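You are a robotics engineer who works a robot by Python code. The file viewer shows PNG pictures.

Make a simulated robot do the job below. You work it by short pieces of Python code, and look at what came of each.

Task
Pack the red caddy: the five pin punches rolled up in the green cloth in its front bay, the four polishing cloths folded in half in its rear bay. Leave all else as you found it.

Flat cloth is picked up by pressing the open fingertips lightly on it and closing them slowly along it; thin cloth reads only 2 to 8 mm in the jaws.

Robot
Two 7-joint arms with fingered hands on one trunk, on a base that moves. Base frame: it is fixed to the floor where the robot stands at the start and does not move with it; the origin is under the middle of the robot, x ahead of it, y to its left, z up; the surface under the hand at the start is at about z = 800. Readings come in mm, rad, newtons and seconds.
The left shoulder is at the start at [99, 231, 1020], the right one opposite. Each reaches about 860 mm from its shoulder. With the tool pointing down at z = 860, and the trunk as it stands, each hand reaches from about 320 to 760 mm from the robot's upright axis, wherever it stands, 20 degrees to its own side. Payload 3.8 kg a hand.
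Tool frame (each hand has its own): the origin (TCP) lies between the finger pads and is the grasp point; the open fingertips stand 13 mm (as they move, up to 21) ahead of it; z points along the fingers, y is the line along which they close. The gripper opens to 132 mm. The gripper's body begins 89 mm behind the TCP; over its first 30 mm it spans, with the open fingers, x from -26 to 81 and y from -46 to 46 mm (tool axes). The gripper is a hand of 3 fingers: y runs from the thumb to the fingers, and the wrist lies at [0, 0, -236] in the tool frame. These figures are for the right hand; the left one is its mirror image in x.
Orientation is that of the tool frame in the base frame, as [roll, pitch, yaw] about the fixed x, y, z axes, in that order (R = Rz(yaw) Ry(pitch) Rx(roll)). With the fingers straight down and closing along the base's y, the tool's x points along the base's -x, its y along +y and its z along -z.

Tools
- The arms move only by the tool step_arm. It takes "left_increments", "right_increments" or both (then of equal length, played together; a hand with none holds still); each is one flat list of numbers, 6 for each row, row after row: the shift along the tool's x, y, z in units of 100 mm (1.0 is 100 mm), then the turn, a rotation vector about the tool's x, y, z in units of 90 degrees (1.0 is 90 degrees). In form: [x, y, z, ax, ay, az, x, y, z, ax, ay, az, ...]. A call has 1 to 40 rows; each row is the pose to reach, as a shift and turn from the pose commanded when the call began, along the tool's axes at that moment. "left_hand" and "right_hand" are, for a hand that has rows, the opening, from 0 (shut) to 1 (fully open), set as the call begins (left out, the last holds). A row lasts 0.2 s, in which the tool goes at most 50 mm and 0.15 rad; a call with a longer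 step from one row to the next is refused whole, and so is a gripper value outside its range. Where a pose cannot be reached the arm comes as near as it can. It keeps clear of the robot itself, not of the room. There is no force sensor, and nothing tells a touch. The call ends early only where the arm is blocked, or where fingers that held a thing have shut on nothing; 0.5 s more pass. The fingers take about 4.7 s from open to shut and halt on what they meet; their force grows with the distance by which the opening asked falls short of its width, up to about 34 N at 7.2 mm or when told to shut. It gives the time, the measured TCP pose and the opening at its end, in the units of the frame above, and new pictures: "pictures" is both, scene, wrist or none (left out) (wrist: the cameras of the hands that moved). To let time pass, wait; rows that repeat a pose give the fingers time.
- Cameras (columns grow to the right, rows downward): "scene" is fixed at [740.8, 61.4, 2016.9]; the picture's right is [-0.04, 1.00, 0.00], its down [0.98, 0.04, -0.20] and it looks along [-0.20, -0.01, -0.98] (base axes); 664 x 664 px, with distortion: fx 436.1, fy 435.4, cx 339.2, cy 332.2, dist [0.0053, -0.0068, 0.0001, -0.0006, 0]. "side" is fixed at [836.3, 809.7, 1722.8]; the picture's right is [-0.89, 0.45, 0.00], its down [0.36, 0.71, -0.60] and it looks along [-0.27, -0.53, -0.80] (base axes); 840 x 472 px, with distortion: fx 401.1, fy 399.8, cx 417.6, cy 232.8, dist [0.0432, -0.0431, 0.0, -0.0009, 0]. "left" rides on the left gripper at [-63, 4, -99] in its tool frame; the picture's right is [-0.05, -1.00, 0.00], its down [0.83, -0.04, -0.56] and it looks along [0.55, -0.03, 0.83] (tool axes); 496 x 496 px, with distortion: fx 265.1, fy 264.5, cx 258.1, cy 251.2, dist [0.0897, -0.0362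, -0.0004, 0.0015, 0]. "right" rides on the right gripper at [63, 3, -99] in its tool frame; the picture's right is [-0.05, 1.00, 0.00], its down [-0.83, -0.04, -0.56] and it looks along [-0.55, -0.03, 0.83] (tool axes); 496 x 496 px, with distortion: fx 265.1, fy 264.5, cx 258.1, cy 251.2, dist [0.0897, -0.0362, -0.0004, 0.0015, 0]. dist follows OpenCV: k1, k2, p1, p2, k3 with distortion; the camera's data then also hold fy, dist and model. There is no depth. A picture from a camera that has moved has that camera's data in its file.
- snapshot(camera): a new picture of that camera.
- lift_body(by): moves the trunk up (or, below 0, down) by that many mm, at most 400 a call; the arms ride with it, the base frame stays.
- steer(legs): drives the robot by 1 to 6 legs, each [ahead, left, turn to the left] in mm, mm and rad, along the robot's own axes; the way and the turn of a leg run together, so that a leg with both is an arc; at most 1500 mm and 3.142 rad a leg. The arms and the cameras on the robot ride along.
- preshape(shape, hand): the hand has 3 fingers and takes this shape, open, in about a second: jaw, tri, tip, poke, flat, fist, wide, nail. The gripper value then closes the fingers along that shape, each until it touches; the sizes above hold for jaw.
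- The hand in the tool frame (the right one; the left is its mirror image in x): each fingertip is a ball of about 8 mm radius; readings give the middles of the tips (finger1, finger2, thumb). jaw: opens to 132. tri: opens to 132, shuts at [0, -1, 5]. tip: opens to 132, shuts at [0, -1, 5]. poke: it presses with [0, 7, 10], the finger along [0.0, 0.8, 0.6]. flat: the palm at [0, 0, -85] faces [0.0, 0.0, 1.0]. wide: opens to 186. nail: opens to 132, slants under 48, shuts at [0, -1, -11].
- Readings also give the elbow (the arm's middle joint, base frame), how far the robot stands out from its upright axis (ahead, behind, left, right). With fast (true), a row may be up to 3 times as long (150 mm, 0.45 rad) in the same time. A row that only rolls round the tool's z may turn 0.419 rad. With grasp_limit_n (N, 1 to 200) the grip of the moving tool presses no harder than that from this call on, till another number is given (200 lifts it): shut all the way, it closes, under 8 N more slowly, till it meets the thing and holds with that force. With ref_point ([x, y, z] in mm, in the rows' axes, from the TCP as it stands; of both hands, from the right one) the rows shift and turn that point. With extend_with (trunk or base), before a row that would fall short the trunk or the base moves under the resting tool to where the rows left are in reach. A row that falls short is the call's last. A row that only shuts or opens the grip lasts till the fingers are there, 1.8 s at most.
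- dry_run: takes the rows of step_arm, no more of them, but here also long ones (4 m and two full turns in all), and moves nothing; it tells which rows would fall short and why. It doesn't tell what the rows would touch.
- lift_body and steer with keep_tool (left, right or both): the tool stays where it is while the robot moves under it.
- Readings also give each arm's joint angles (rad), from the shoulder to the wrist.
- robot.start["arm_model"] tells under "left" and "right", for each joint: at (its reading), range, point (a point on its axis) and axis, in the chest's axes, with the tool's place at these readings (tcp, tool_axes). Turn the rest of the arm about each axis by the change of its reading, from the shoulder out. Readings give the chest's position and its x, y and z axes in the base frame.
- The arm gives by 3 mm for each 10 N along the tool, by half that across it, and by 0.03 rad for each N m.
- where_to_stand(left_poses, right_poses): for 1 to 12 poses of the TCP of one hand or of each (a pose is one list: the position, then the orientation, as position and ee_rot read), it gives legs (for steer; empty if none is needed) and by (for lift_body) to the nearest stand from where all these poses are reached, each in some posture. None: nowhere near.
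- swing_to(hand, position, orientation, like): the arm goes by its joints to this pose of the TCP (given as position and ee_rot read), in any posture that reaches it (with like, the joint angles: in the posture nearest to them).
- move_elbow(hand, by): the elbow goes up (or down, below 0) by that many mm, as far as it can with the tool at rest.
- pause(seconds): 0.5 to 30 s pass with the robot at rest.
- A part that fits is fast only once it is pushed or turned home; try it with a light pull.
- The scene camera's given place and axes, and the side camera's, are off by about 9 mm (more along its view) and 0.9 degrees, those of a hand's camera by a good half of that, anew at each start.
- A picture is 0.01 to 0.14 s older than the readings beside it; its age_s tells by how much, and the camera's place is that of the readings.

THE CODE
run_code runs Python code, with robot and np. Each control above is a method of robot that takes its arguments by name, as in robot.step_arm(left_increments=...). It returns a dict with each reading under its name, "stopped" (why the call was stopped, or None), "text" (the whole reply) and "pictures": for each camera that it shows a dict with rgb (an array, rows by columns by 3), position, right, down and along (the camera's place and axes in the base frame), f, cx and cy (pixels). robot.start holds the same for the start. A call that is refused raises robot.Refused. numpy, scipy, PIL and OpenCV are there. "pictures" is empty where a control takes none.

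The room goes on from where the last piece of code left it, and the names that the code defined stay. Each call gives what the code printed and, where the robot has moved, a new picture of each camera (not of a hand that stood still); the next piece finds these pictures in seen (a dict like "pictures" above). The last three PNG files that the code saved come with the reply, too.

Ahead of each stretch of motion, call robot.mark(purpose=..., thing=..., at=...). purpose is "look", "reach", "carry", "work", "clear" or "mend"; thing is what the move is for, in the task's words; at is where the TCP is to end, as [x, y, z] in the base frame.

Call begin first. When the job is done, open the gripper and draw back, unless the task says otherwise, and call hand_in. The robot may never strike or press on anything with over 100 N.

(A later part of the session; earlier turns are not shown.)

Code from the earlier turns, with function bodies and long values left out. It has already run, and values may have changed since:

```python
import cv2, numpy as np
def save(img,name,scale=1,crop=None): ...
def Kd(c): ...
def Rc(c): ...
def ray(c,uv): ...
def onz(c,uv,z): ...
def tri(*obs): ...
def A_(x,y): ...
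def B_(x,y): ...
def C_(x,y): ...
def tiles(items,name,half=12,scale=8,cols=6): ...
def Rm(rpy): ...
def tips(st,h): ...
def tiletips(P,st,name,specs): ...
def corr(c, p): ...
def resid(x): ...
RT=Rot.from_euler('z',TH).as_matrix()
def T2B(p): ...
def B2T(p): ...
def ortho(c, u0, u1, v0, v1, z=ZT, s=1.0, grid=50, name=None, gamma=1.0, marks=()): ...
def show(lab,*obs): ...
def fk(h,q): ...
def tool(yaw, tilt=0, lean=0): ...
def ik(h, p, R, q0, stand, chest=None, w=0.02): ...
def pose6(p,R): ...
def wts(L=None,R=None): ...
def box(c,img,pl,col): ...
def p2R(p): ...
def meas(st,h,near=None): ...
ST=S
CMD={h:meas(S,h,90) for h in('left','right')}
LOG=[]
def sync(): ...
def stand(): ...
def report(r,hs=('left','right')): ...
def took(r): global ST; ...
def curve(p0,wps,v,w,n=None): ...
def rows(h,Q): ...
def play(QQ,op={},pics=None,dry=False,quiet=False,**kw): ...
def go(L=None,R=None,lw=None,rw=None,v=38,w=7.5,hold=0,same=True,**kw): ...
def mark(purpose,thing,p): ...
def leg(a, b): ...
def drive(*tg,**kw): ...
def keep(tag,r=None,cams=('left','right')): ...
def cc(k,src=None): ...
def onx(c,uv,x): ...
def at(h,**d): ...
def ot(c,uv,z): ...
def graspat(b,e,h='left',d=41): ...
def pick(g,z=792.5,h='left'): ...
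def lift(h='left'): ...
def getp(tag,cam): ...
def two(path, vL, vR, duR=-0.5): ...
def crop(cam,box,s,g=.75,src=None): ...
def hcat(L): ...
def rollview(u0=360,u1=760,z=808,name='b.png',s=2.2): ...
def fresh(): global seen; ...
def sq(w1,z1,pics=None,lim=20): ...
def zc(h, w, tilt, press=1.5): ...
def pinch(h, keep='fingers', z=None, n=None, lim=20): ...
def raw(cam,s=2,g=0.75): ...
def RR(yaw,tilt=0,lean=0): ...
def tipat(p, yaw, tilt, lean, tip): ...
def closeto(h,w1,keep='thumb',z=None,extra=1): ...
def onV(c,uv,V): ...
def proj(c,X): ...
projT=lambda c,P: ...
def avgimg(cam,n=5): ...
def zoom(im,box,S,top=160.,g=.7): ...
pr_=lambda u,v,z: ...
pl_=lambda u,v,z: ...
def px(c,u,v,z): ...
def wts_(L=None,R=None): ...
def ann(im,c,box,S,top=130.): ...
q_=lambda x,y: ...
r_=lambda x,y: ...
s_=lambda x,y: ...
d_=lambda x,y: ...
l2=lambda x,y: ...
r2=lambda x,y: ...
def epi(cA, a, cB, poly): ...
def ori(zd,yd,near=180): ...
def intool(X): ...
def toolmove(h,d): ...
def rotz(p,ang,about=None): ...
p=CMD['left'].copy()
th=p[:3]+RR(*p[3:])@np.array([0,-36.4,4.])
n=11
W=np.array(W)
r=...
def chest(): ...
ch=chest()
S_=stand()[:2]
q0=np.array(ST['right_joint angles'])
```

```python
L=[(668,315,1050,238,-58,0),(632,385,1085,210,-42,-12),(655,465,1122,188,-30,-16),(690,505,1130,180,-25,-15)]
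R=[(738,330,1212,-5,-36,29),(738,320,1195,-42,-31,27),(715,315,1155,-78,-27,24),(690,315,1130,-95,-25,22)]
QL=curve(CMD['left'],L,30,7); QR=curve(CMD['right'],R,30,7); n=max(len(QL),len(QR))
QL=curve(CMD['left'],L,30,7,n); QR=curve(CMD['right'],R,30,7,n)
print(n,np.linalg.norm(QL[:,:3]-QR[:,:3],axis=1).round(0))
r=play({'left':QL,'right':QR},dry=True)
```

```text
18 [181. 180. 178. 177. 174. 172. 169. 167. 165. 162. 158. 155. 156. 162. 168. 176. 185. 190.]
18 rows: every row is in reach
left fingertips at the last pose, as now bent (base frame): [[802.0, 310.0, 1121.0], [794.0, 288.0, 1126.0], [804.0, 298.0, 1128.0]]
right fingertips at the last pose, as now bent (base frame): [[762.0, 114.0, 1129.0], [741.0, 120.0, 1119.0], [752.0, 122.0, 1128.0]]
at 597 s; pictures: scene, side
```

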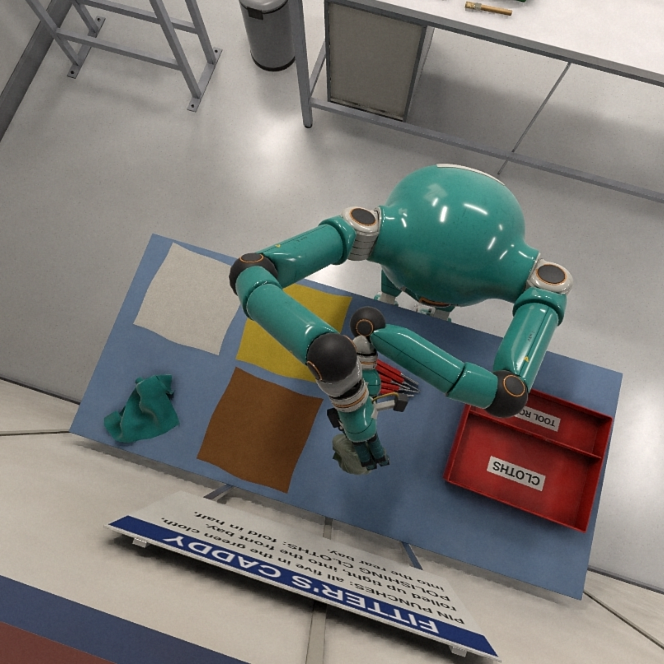

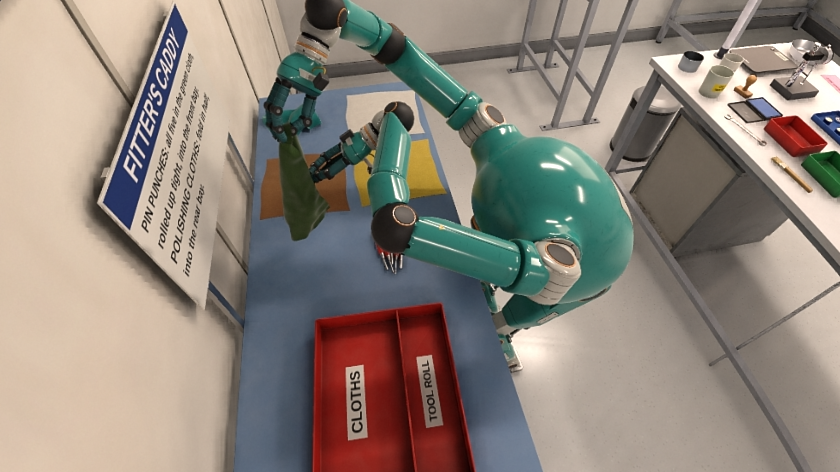

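```python
mark('mend','green cloth',QL[-1])
r=play({'left':QL,'right':QR})
fresh()
save(hcat([crop('left',(0,0,496,496),1.8,g=.7),crop('right',(0,0,496,496),1.8,g=.7)]),'a.png')
save(hcat([crop('scene',(280,330,480,530),4,g=.7),crop('side',(230,100,430,320),4,g=.7)]),'b.png')
```

```text
t 601.6 stopped None
  left [ 689.4  505.1 1130.4  180.2  -25.1  -15.2] off [-0.6  0.1  0.4  0.2 -0.1 -0.2] w 0.0 tips [[-12.4, 3.2, 5.4], [11.9, 4.1, 4.8], [0.2, -1.7, 4.2]]
  right [ 690.2  315.4 1130.2  -94.8  -24.9   21.9] off [ 0.2  0.4  0.2  0.2  0.1 -0.1] w 0.0 tips [[12.2, 2.8, 6.3], [-12.3, 1.5, 6.7], [-0.4, -4.8, 4.6]]
at 603 s; pictures: scene, right, left, side, a.png, b.png
```

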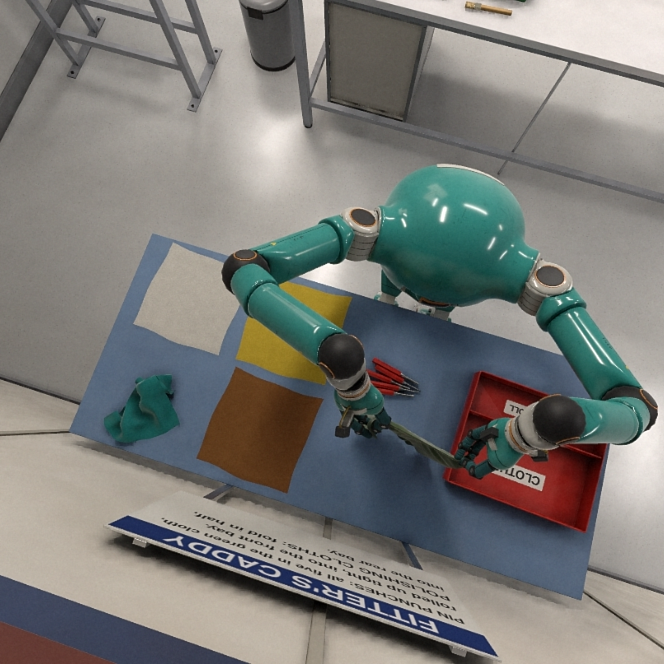

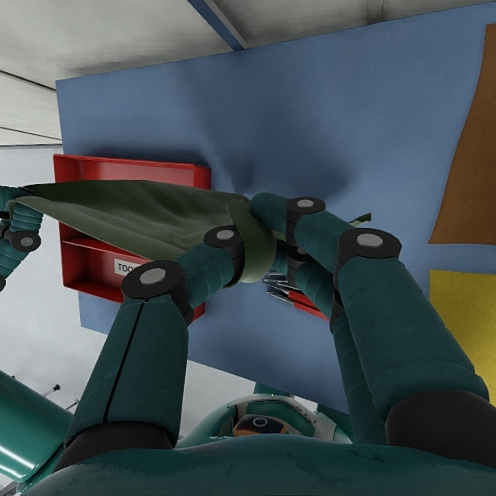

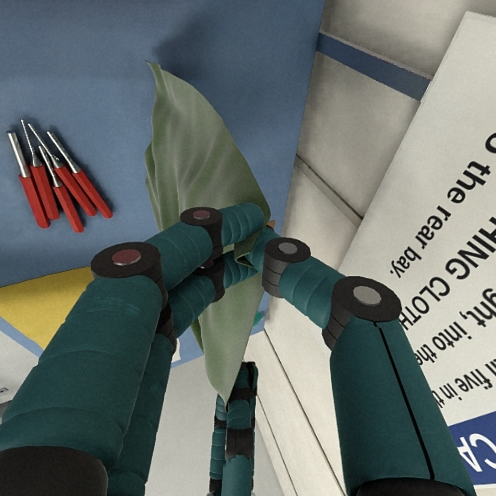

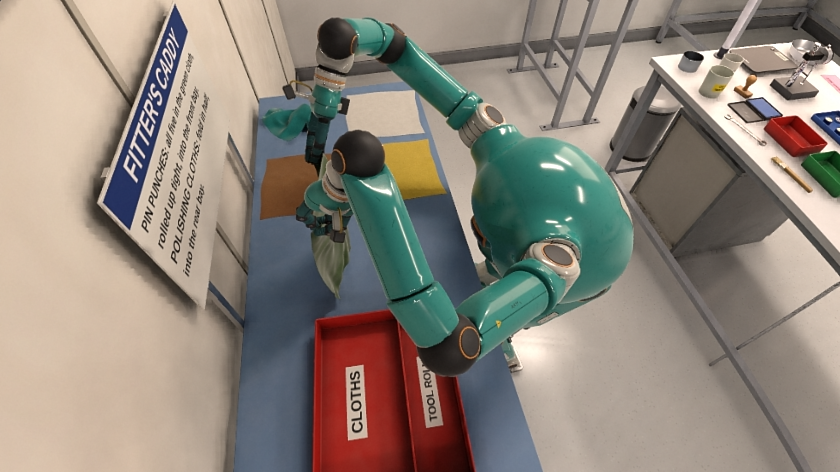

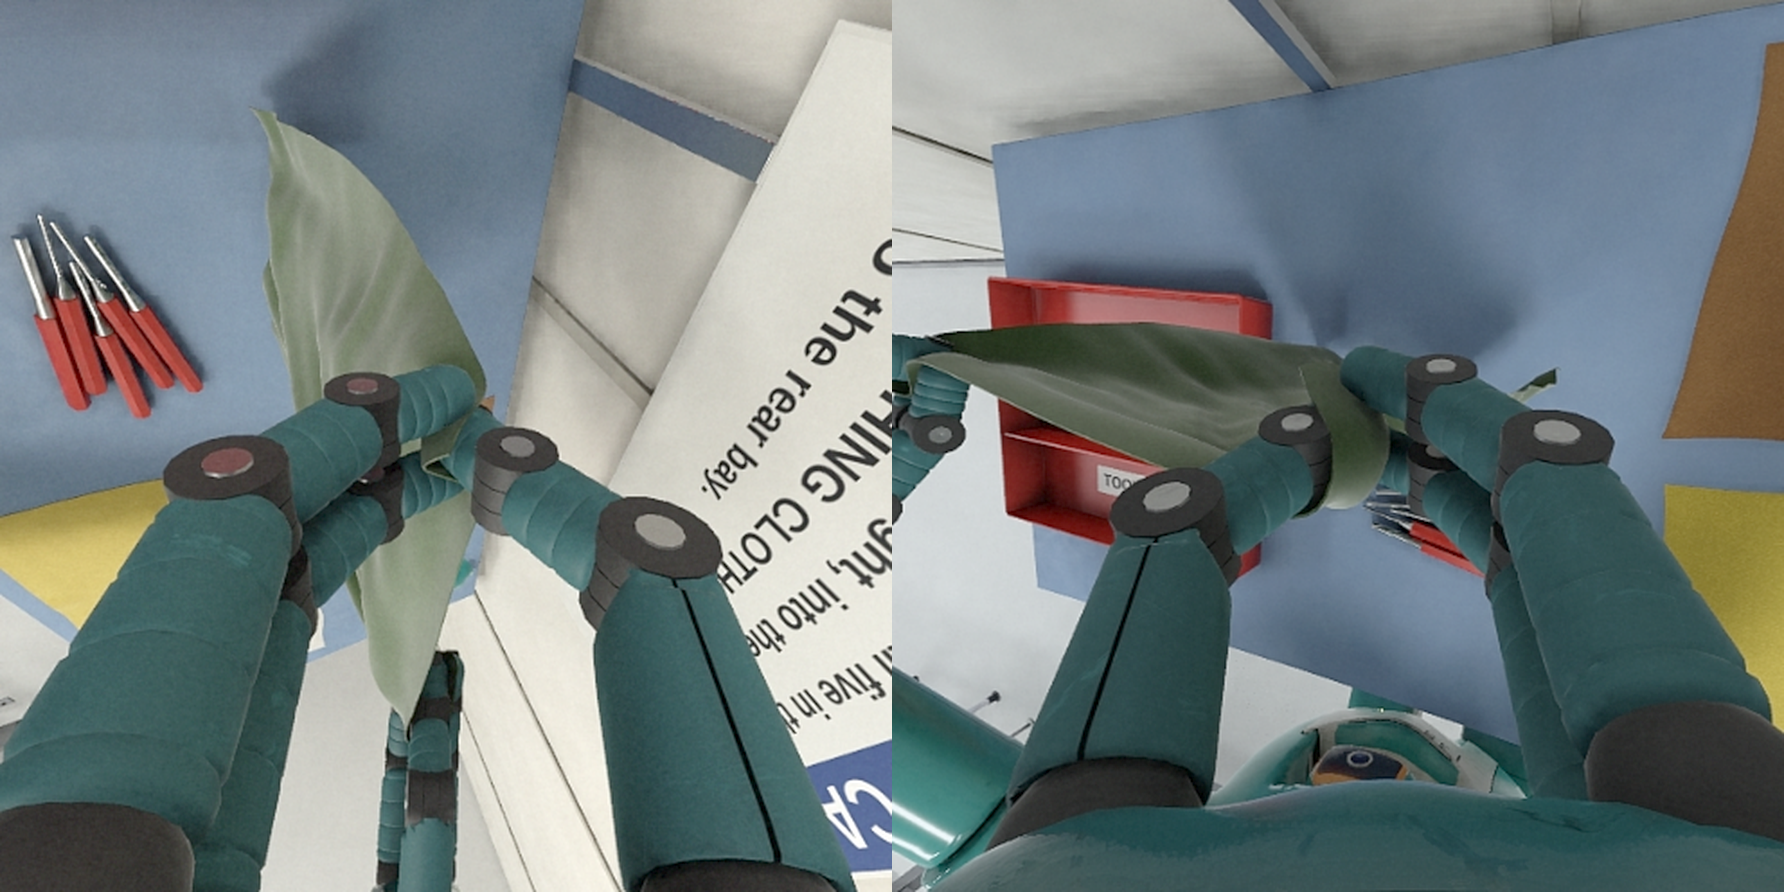

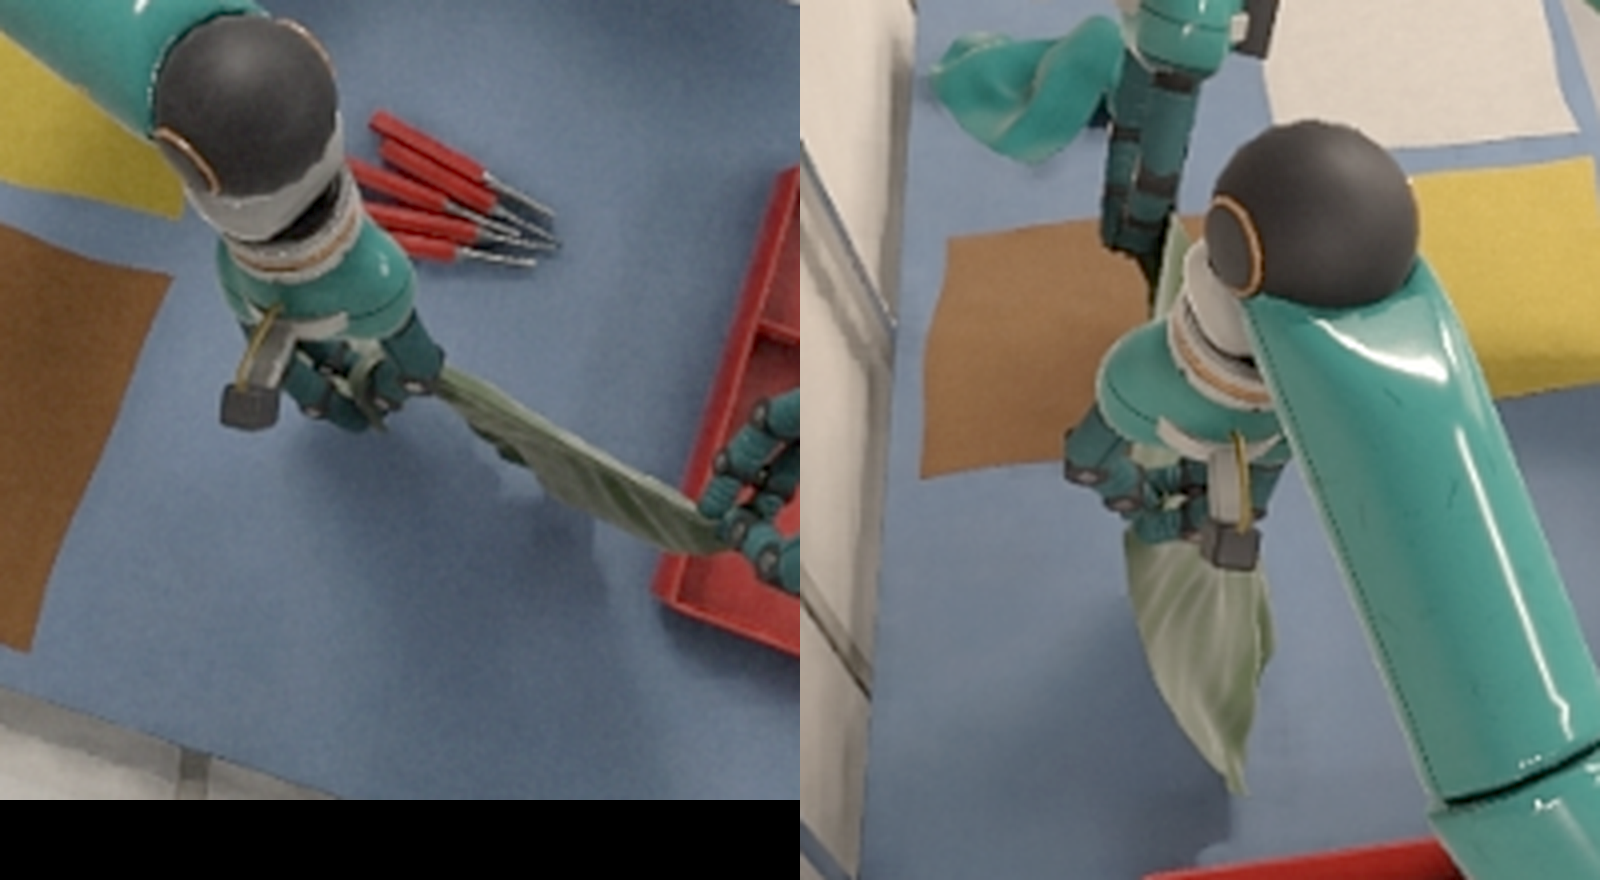

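```python
cL,cR,cS,cD=cc('left'),cc('right'),cc('scene'),cc('side')
X,res=tri((cL,(141,61)),(cD,(339.5,298.5))); print('BL',B2T(X).round(0),res)
for z in (800,820,840,860): print(z,ot(cR,(370,208),z),ot(cL,(141,61),z))
imL,imR=avgimg('left',2),avgimg('right',2)
save(hcat([zoom(imL,(100,30,300,430),2.4,top=180),zoom(imR,(150,130,420,330),4,top=160)]),'a.png')
```

```text
BL [698. 490. 807.] [6.8 6.8]
800 [702.  275.4 800. ] [691.4 487.7 800. ]
820 [702.2 275.1 820. ] [689.6 492.9 820. ]
840 [702.4 274.9 840. ] [687.8 498.2 840. ]
860 [702.6 274.6 860. ] [685.9 503.4 860. ]
at 605 s; pictures: a.png
```

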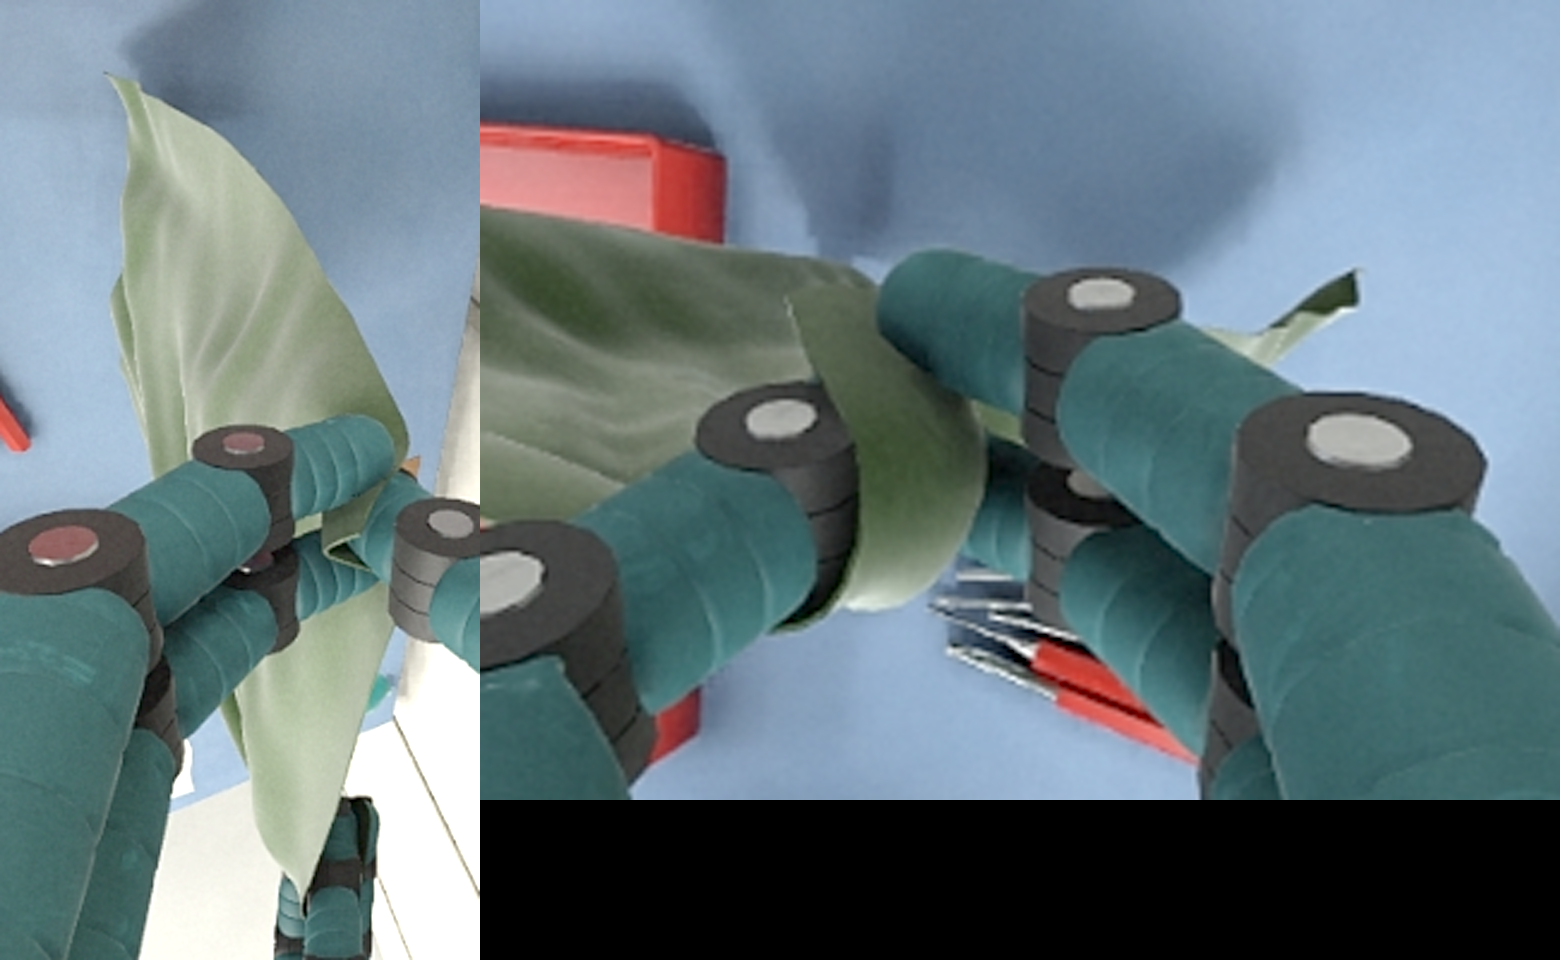

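```python
L=[(650,512,1137,180,-25,-15),(612,516,1132,180,-25,-15),(640,518,1090,180,-25,-14),(760,520,968,180,-25,-10),(875,520,858,180,-25,-6),(917,520,824,180,-25,-5)]
R=[(648,314,1130,-96,-25,22),(608,314,1118,-97,-25,22),(634,315,1072,-100,-25,21),(748,316,955,-112,-25,18),(858,317,855,-122,-25,14),(897,317,828,-125,-25,12)]
QL=curve(CMD['left'],L,26,7); n=len(QL); QR=curve(CMD['right'],R,26,7,n)
print(n,np.linalg.norm(QL[:,:3]-QR[:,:3],axis=1).round(0))
r=play({'left':QL,'right':QR},dry=True)
if 'every row is in reach' in r['text']:
    mark('mend','green cloth',QL[-1])
    r=play({'left':QL,'right':QR})
    fresh()
    a=ortho(cc('scene'),480,960,200,600,z=800,s=2,grid=20,gamma=.7); b=ortho(cc('side'),480,960,200,600,z=800,s=2,grid=20,gamma=.7)
    save(hcat([a,b]),'b.png')
```

```text
22 [193. 197. 200. 202. 204. 204. 204. 204. 205. 205. 205. 205. 205. 205. 205. 204. 204. 204. 204. 204. 204. 204.]
22 rows: every row is in reach
left fingertips at the last pose, as now bent (base frame): [[1026.0, 264.0, 818.0], [1018.0, 241.0, 820.0], [1026.0, 252.0, 822.0]]
right fingertips at the last pose, as now bent (base frame): [[958.0, 53.0, 825.0], [943.0, 71.0, 819.0], [955.0, 67.0, 826.0]]
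t 609.6 stopped None
  left [915.8 519.2 825.6 179.8 -25.3  -5.3] off [-1.2 -0.8  1.6 -0.2 -0.3 -0.3] w 0.0 tips [[-11.7, 4.3, 4.7], [11.9, 4.1, 4.8], [0.2, -1.7, 4.2]]
  right [ 896.7  318.8  828.9 -124.9  -25.    12.2] off [-0.3  1.8  0.9  0.1  0.   0.2] w 0.0 tips [[12.4, 1.0, 6.2], [-12.3, 1.5, 6.7], [-0.4, -4.8, 4.6]]
at 610 s; pictures: scene, right, left, side, b.png
```

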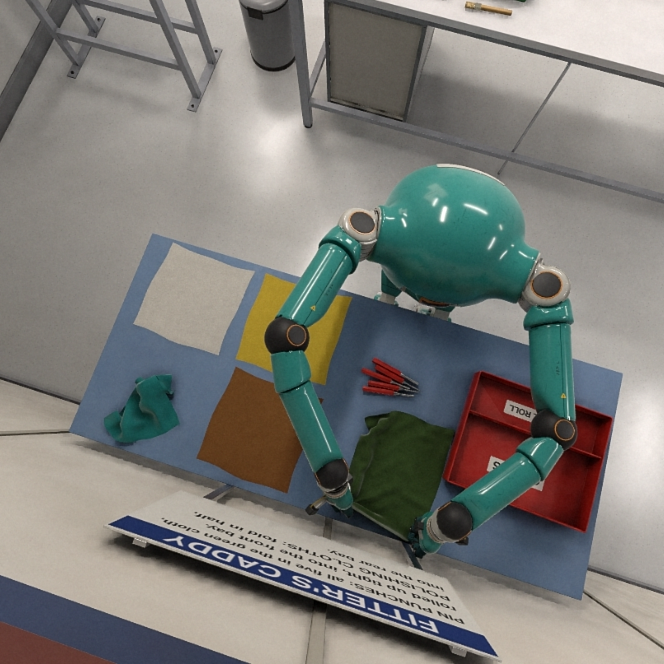

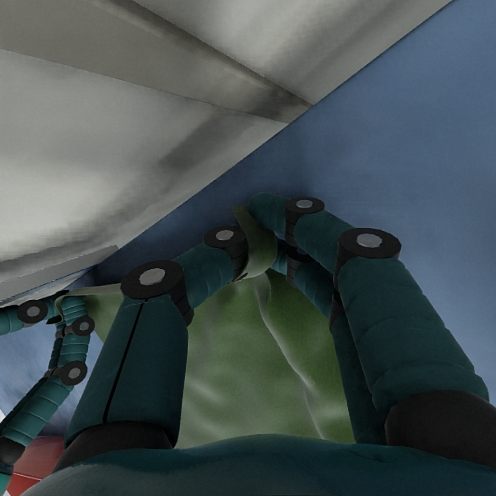

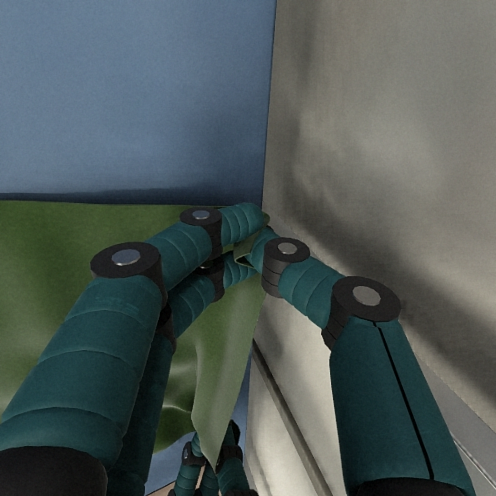

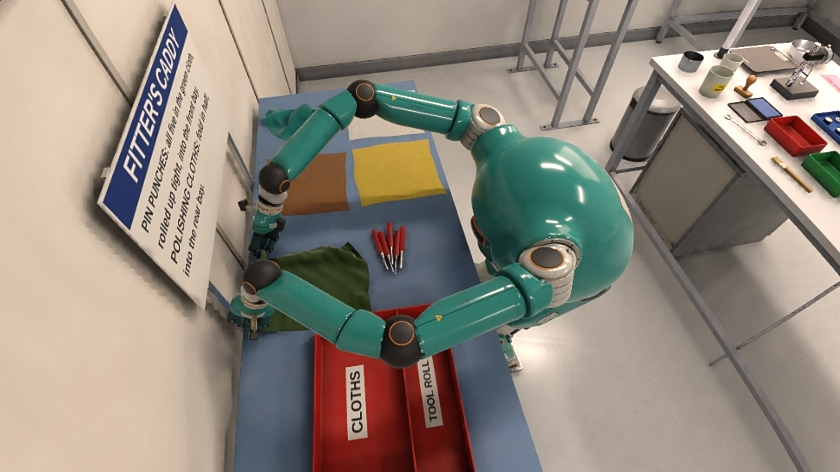

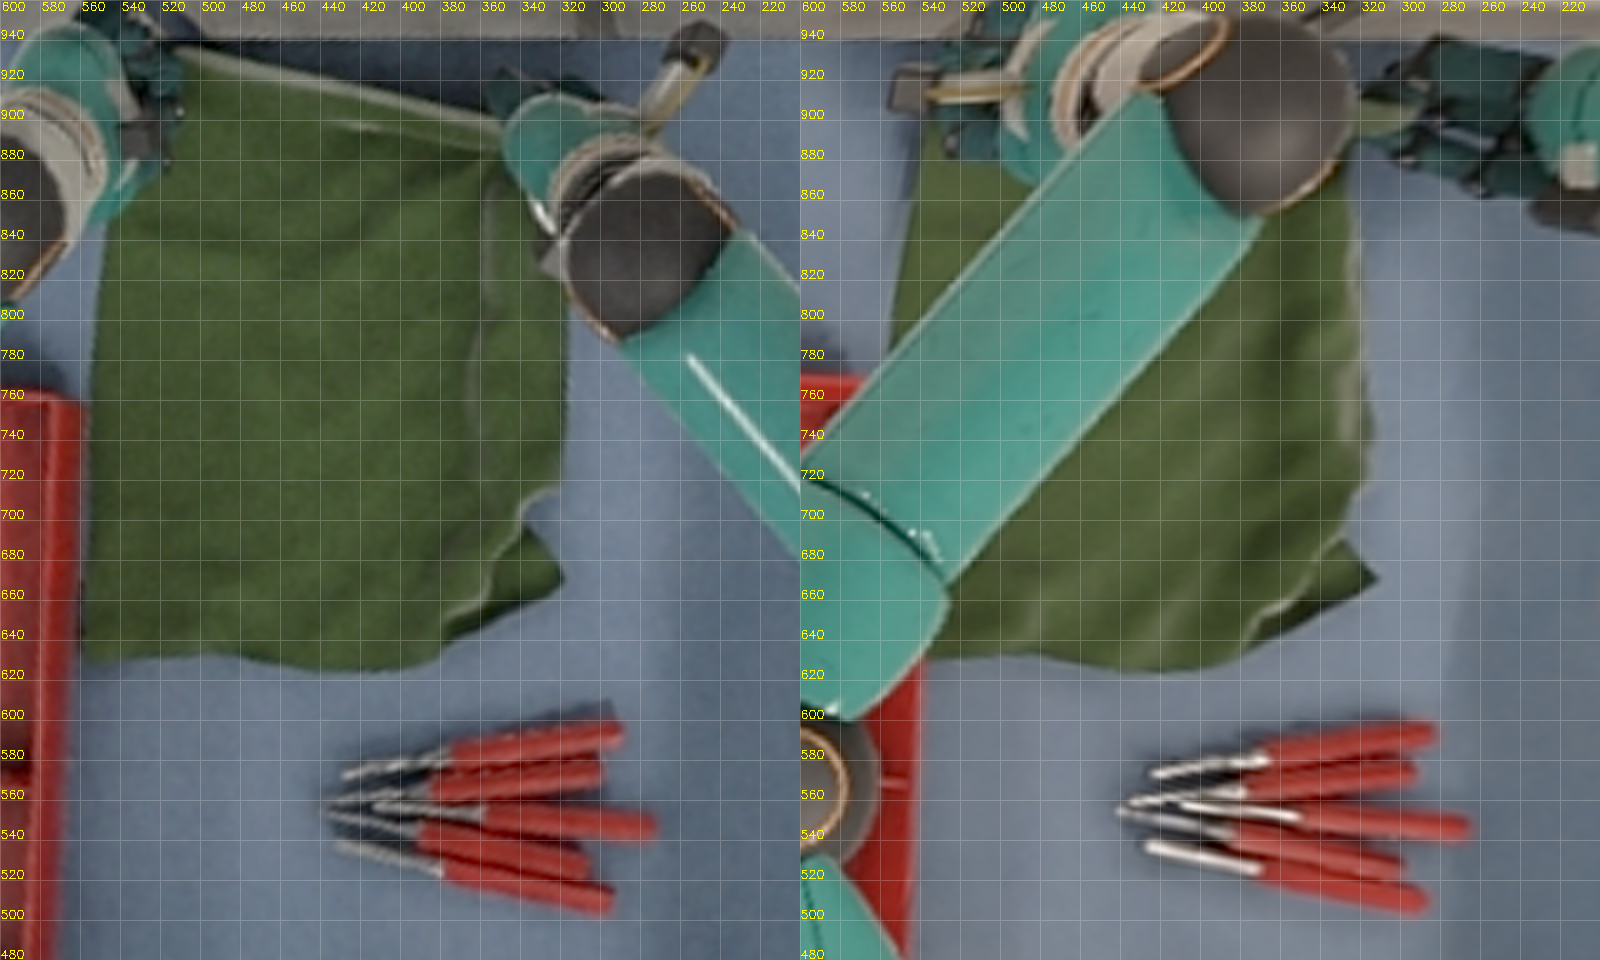

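```python
mark('clear','green cloth',(880,330,880))
r=go(L=[at('left',du=2,dz=1),at('left',du=3,dz=6)],R=[at('right',du=2,dv=-3,dz=1),at('right',du=4,dv=-8,dz=5)],lw=26,rw=34,hold=2,quiet=True)
L=[(915,522,865,180,-24,-5),(850,520,905,180,-18,-3),(720,540,920,180,-8,0)]
pre=tipat((671,331,835),90,-8,24,(0,-26,4)); print(pre)
R=[(898,305,870,-118,-24,12),(850,300,910,-70,-20,15),(740,330,905,35,-12,22),pre]
QR=curve(CMD['right'],R,30,13,n=22); QL=curve(CMD['left'],L,30,7,n=22)
print(np.abs(np.diff(QR,axis=0)).max(0))
mark('mend','green cloth',pre)
r=play({'left':QL,'right':QR},fast=True)
fresh()
a=ortho(cc('scene'),480,960,200,600,z=800,s=2,grid=20,gamma=.7); b=ortho(cc('side'),480,960,200,600,z=800,s=2,grid=20,gamma=.7)
save(hcat([a,b]),'b.png')
save(hcat([crop('right',(0,0,496,496),1.8,g=.7),ortho(cc('right'),560,800,220,460,z=802,s=3.5,grid=20,gamma=.7)]),'a.png')
```

```text
[669.01965939 353.12523533 857.09085564  90.          -8.          24.        ]
[15.09775083  4.87682656 18.15185011 13.39971908  1.05090983  0.92546432]
t 616.0 stopped None
  left [719.6 539.8 920.5 179.8  -8.2  -0.1] off [-0.4 -0.2  0.5 -0.2 -0.2 -0.1] w 25.4 tips [[-11.9, 20.8, 5.2], [12.3, 21.0, 4.9], [-0.2, -22.1, 4.2]]
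  right [669.7 353.4 857.2  90.   -8.1  24.2] off [ 0.7  0.2  0.1 -0.  -0.1  0.2] w 36.6 tips [[12.6, 24.6, 4.8], [-12.1, 25.4, 4.7], [-0.5, -26.6, 3.9]]
at 616 s; pictures: scene, right, left, side, b.png, a.png
```

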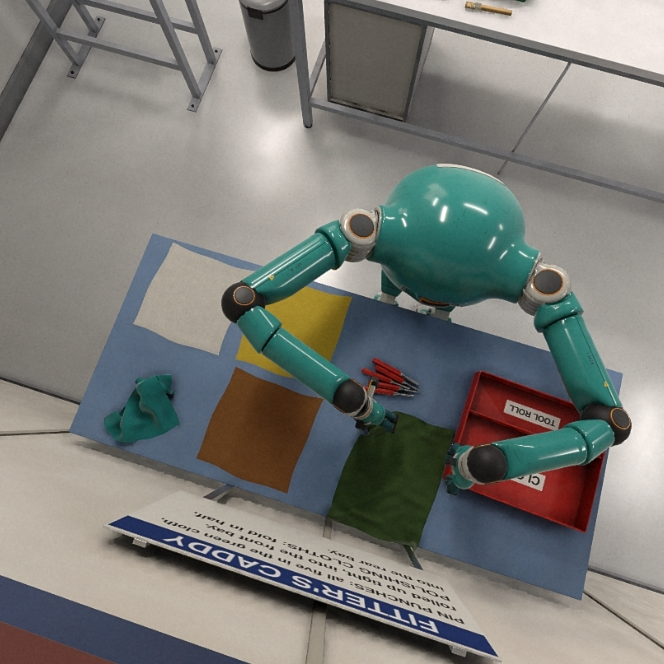

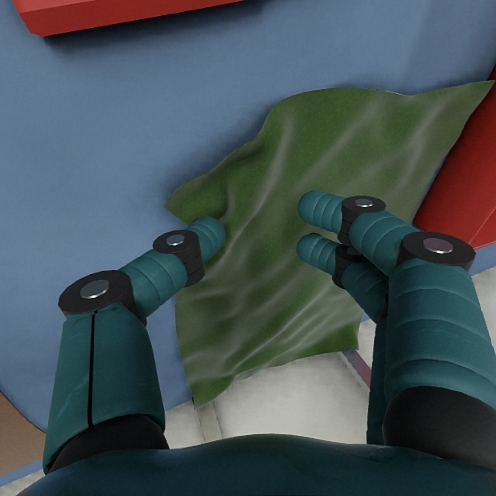

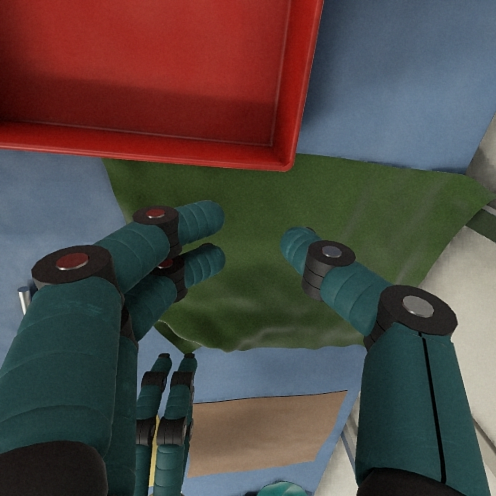

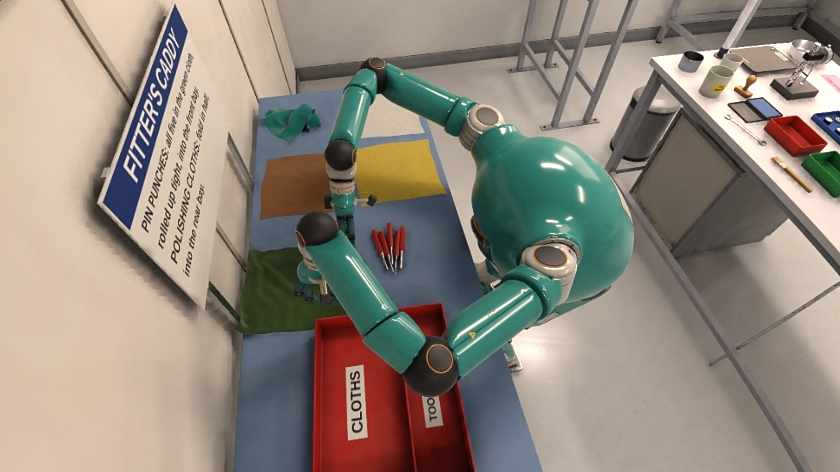

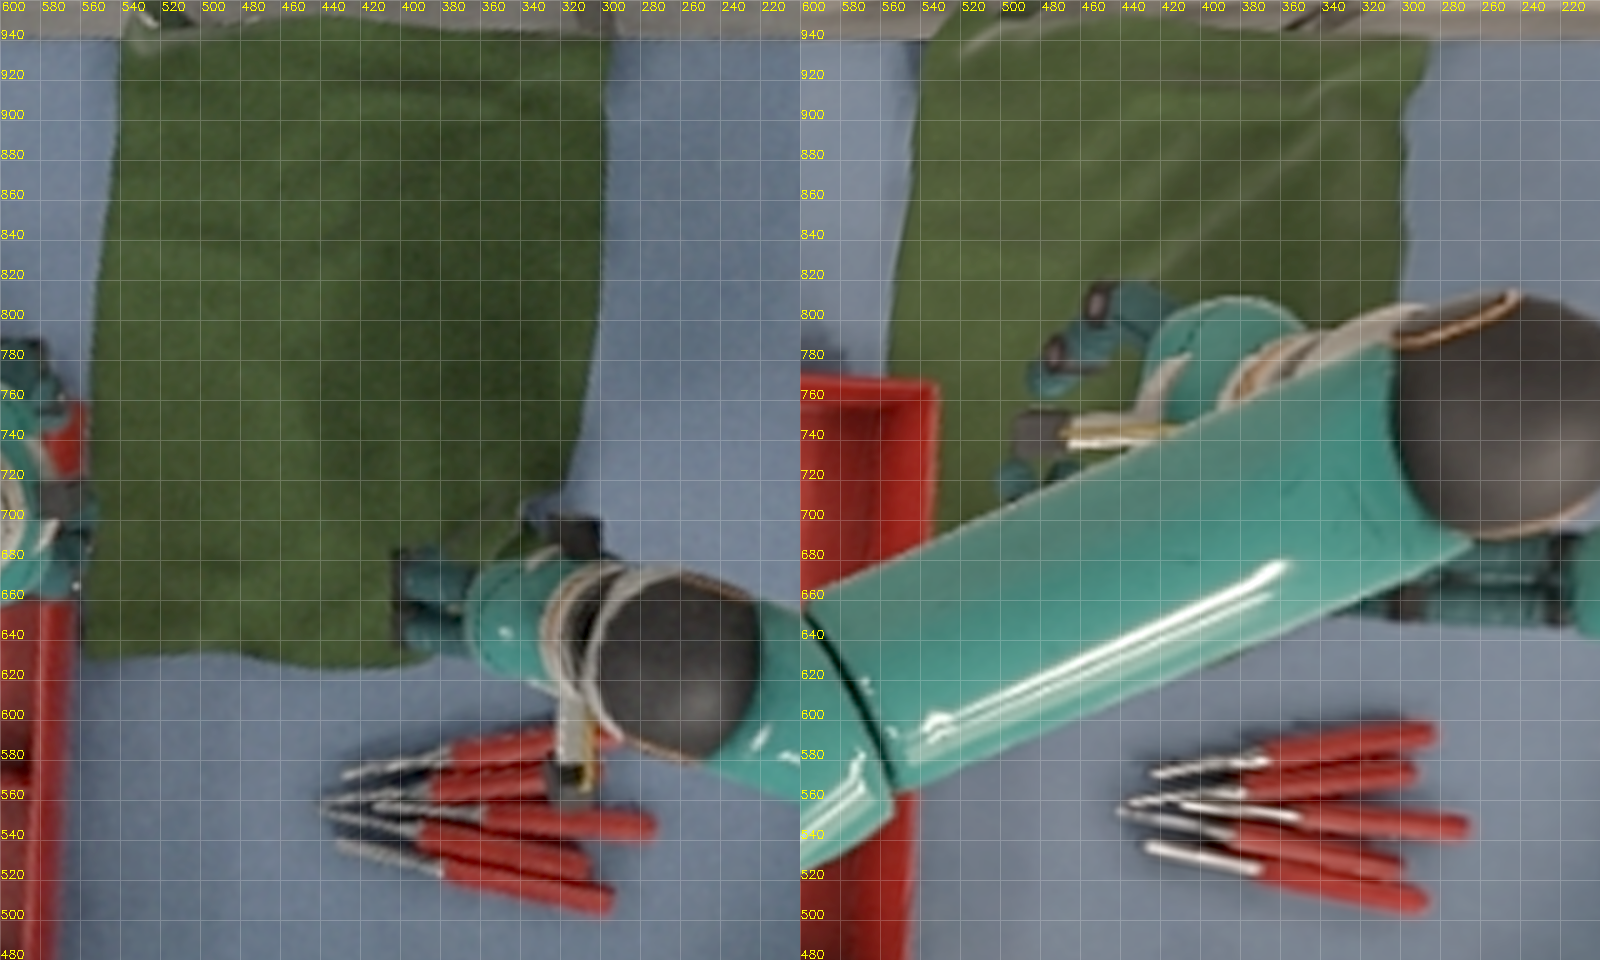

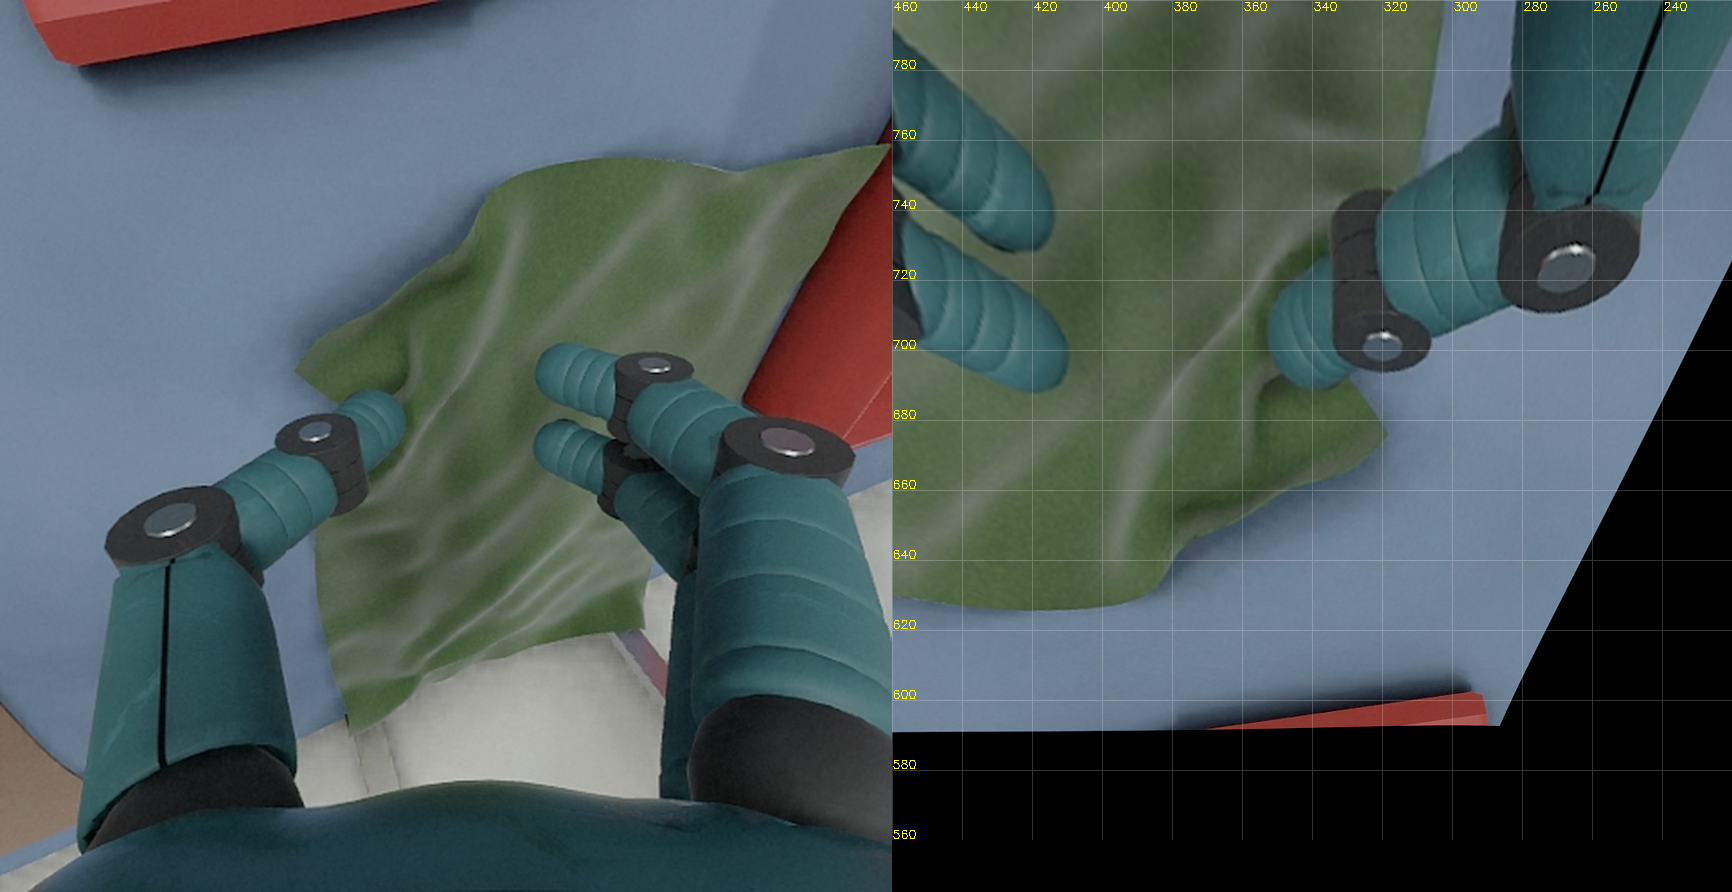

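```python
T=lambda u,v,z: tipat((u,v,z),90,-8,24,(0,-26.6,3.9))
mark('mend','green cloth',T(632,318,801))
r=go(R=[T(675,333,812),T(675,333,800.8)],v=14,quiet=False)
r=go(R=[T(660,326,800.8),T(645,320,800.8),T(630,316,800.8)],v=9)
r=go(R=[T(630,316,812),T(634,300,850)],v=20,quiet=True)
fresh()
save(hcat([ortho(cc('side'),560,800,220,460,z=802,s=3.5,grid=20,gamma=.7),ortho(cc('right'),560,800,220,460,z=802,s=3.5,grid=20,gamma=.7)]),'a.png')
print([ (l['left_shape'],l['left_width'],l['left_fingertips']) for l in LOG if l.get('left_shape')=='nail'][:12])
```

```text
t 617.5 stopped None
  right [673.5 355.  824.1  89.8  -8.3  24.1] off [ 0.5 -0.7  1.1 -0.2 -0.3  0.1] w 36.0 tips [[12.3, 25.4, 4.8], [-12.1, 25.4, 4.7], [-0.3, -26.0, 3.0]]
t 619.8 stopped None
  right [628.8 338.9 824.6  89.9  -8.3  24.1] off [ 0.8  0.2  1.6 -0.1 -0.3  0.1] w 35.0 tips [[12.7, 25.3, 5.8], [-12.1, 25.4, 4.7], [0.1, -25.6, 4.3]]
[('nail', 124.0, [[-12.2, 72.2, 6.4], [12.0, 71.9, 5.5], [-0.6, -72.2, 5.5]]), ('nail', 130.5, [[-12.5, 74.6, 4.9], [12.7, 74.2, 5.2], [-0.4, -75.6, 4.1]]), ('nail', 28.8, [[-12.0, 22.1, -10.5], [11.3, 22.0, -11.1], [-0.3, -22.6, -12.7]]), ('nail', 28.8, [[-12.0, 22.1, -10.5], [11.3, 22.0, -11.1], [-0.3, -22.6, -12.7]]), ('nail', 28.8, [[-12.0, 22.1, -10.5], [11.3, 22.0, -11.1], [-0.3, -22.6, -12.7]]), ('nail', 17.1, [[-13.0, 16.3, -11.5], [11.5, 15.1, -9.9], [0.8, -18.5, -12.0]]), ('nail', 7.8, [[-11.6, 10.5, -12.3], [11.8, 11.4, -11.1], [-0.2, -14.5, -11.9]]), ('nail', 7.1, [[-12.0, 10.6, -11.1], [11.8, 11.4, -11.1], [-0.2, -14.5, -11.9]]), ('nail', 7.1, [[-12.0, 10.6, -11.1], [11.8, 11.4, -11.1], [-0.2, -14.5, -11.9]]), ('nail', 7.1, [[-12.0, 10.6, -11.1], [11.8, 11.4, -11.1], [-0.2, -14.5, -11.9]]), ('nail', 6.2, [[-11.8, 10.0, -11.5], [12.1, 10.3, -11.0], [-0.2, -14.0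, -11.1]]), ('nail', 22.6, [[-11.9, 20.9, -11.2], [12.1, 21.1, -11.5], [0.0, -23.1, -11.9]])]
at 621 s; pictures: scene, right, side, a.png
```

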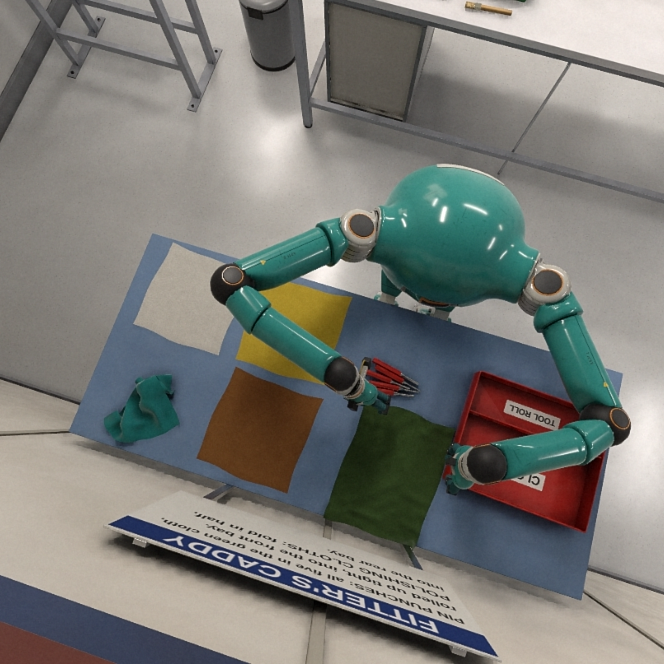

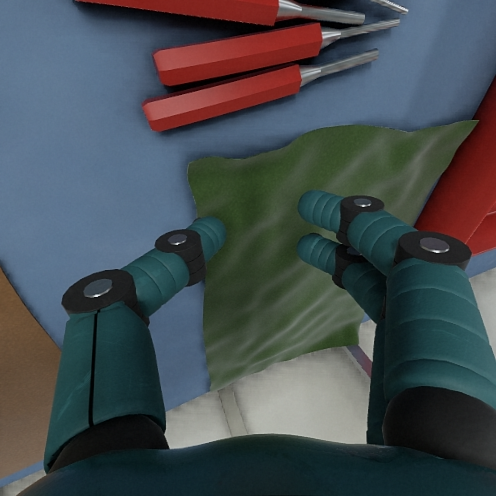

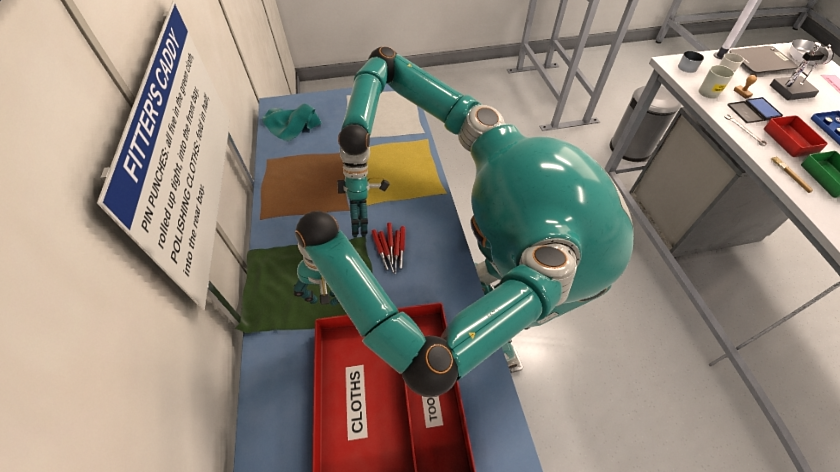

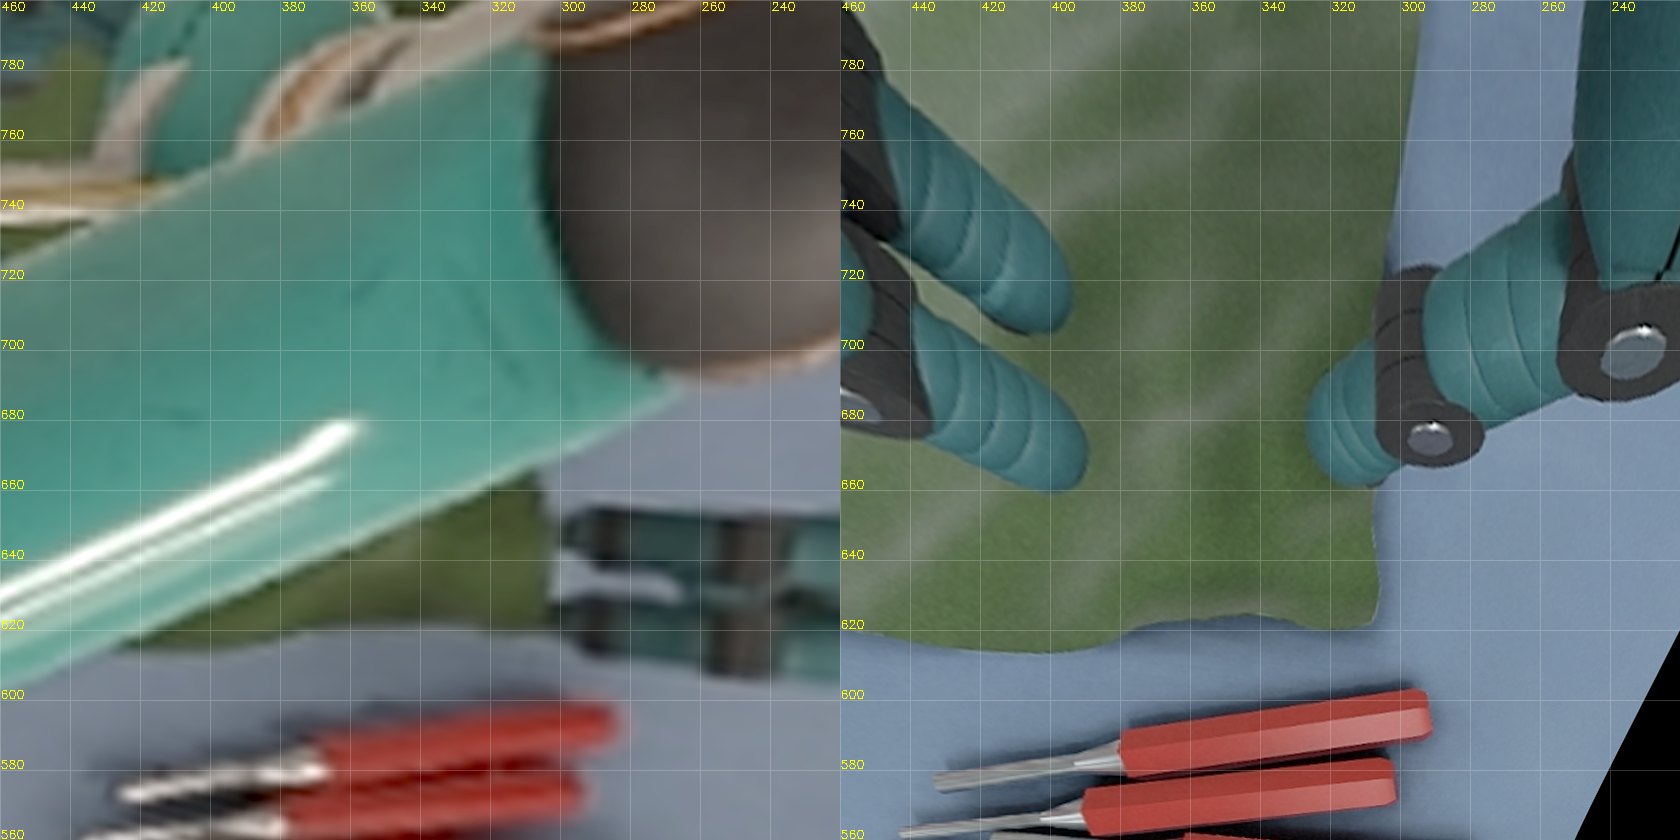

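```python
mark('reach','pin punches',(535,345,850))
r=robot.preshape(shape='nail',hand='left'); took(r)
Lw=[(640,470,915,178,-3,0),(520,365,880,171,0,0),(497,345,850,168,0,0)]
Rw=[(640,230,905,120,-5,14),(640,130,915,165,0,3),(640,110,915,177,0,0)]
r=go(L=Lw,R=Rw,lw=25,v=26,hold=2)
fresh()
save(hcat([crop('left',(0,0,496,496),1.8,g=.7),ortho(cc('left'),440,660,240,480,z=806,s=4,grid=20,gamma=.7)]),'a.png')
a=ortho(cc('scene'),480,960,200,600,z=800,s=2,grid=20,gamma=.7); b=ortho(cc('side'),480,960,200,600,z=800,s=2,grid=20,gamma=.7)
save(hcat([a,b]),'b.png')
```

```text
t 625.5 stopped None
  left [496.  345.1 850.4 168.1  -0.1   0.1] off [-1.   0.1  0.4  0.1 -0.1  0.1] w 24.2 tips [[-12.1, 19.3, -11.8], [12.7, 20.4, -10.8], [-0.5, -20.9, -12.4]]
  right [640.5 109.8 915.4 177.   -0.1   0.3] off [ 0.5 -0.2  0.4 -0.  -0.1  0.3] w 34.1 tips [[12.7, 25.3, 5.8], [-12.1, 25.4, 4.7], [0.1, -25.6, 4.3]]
at 626 s; pictures: scene, right, left, side, a.png, b.png
```

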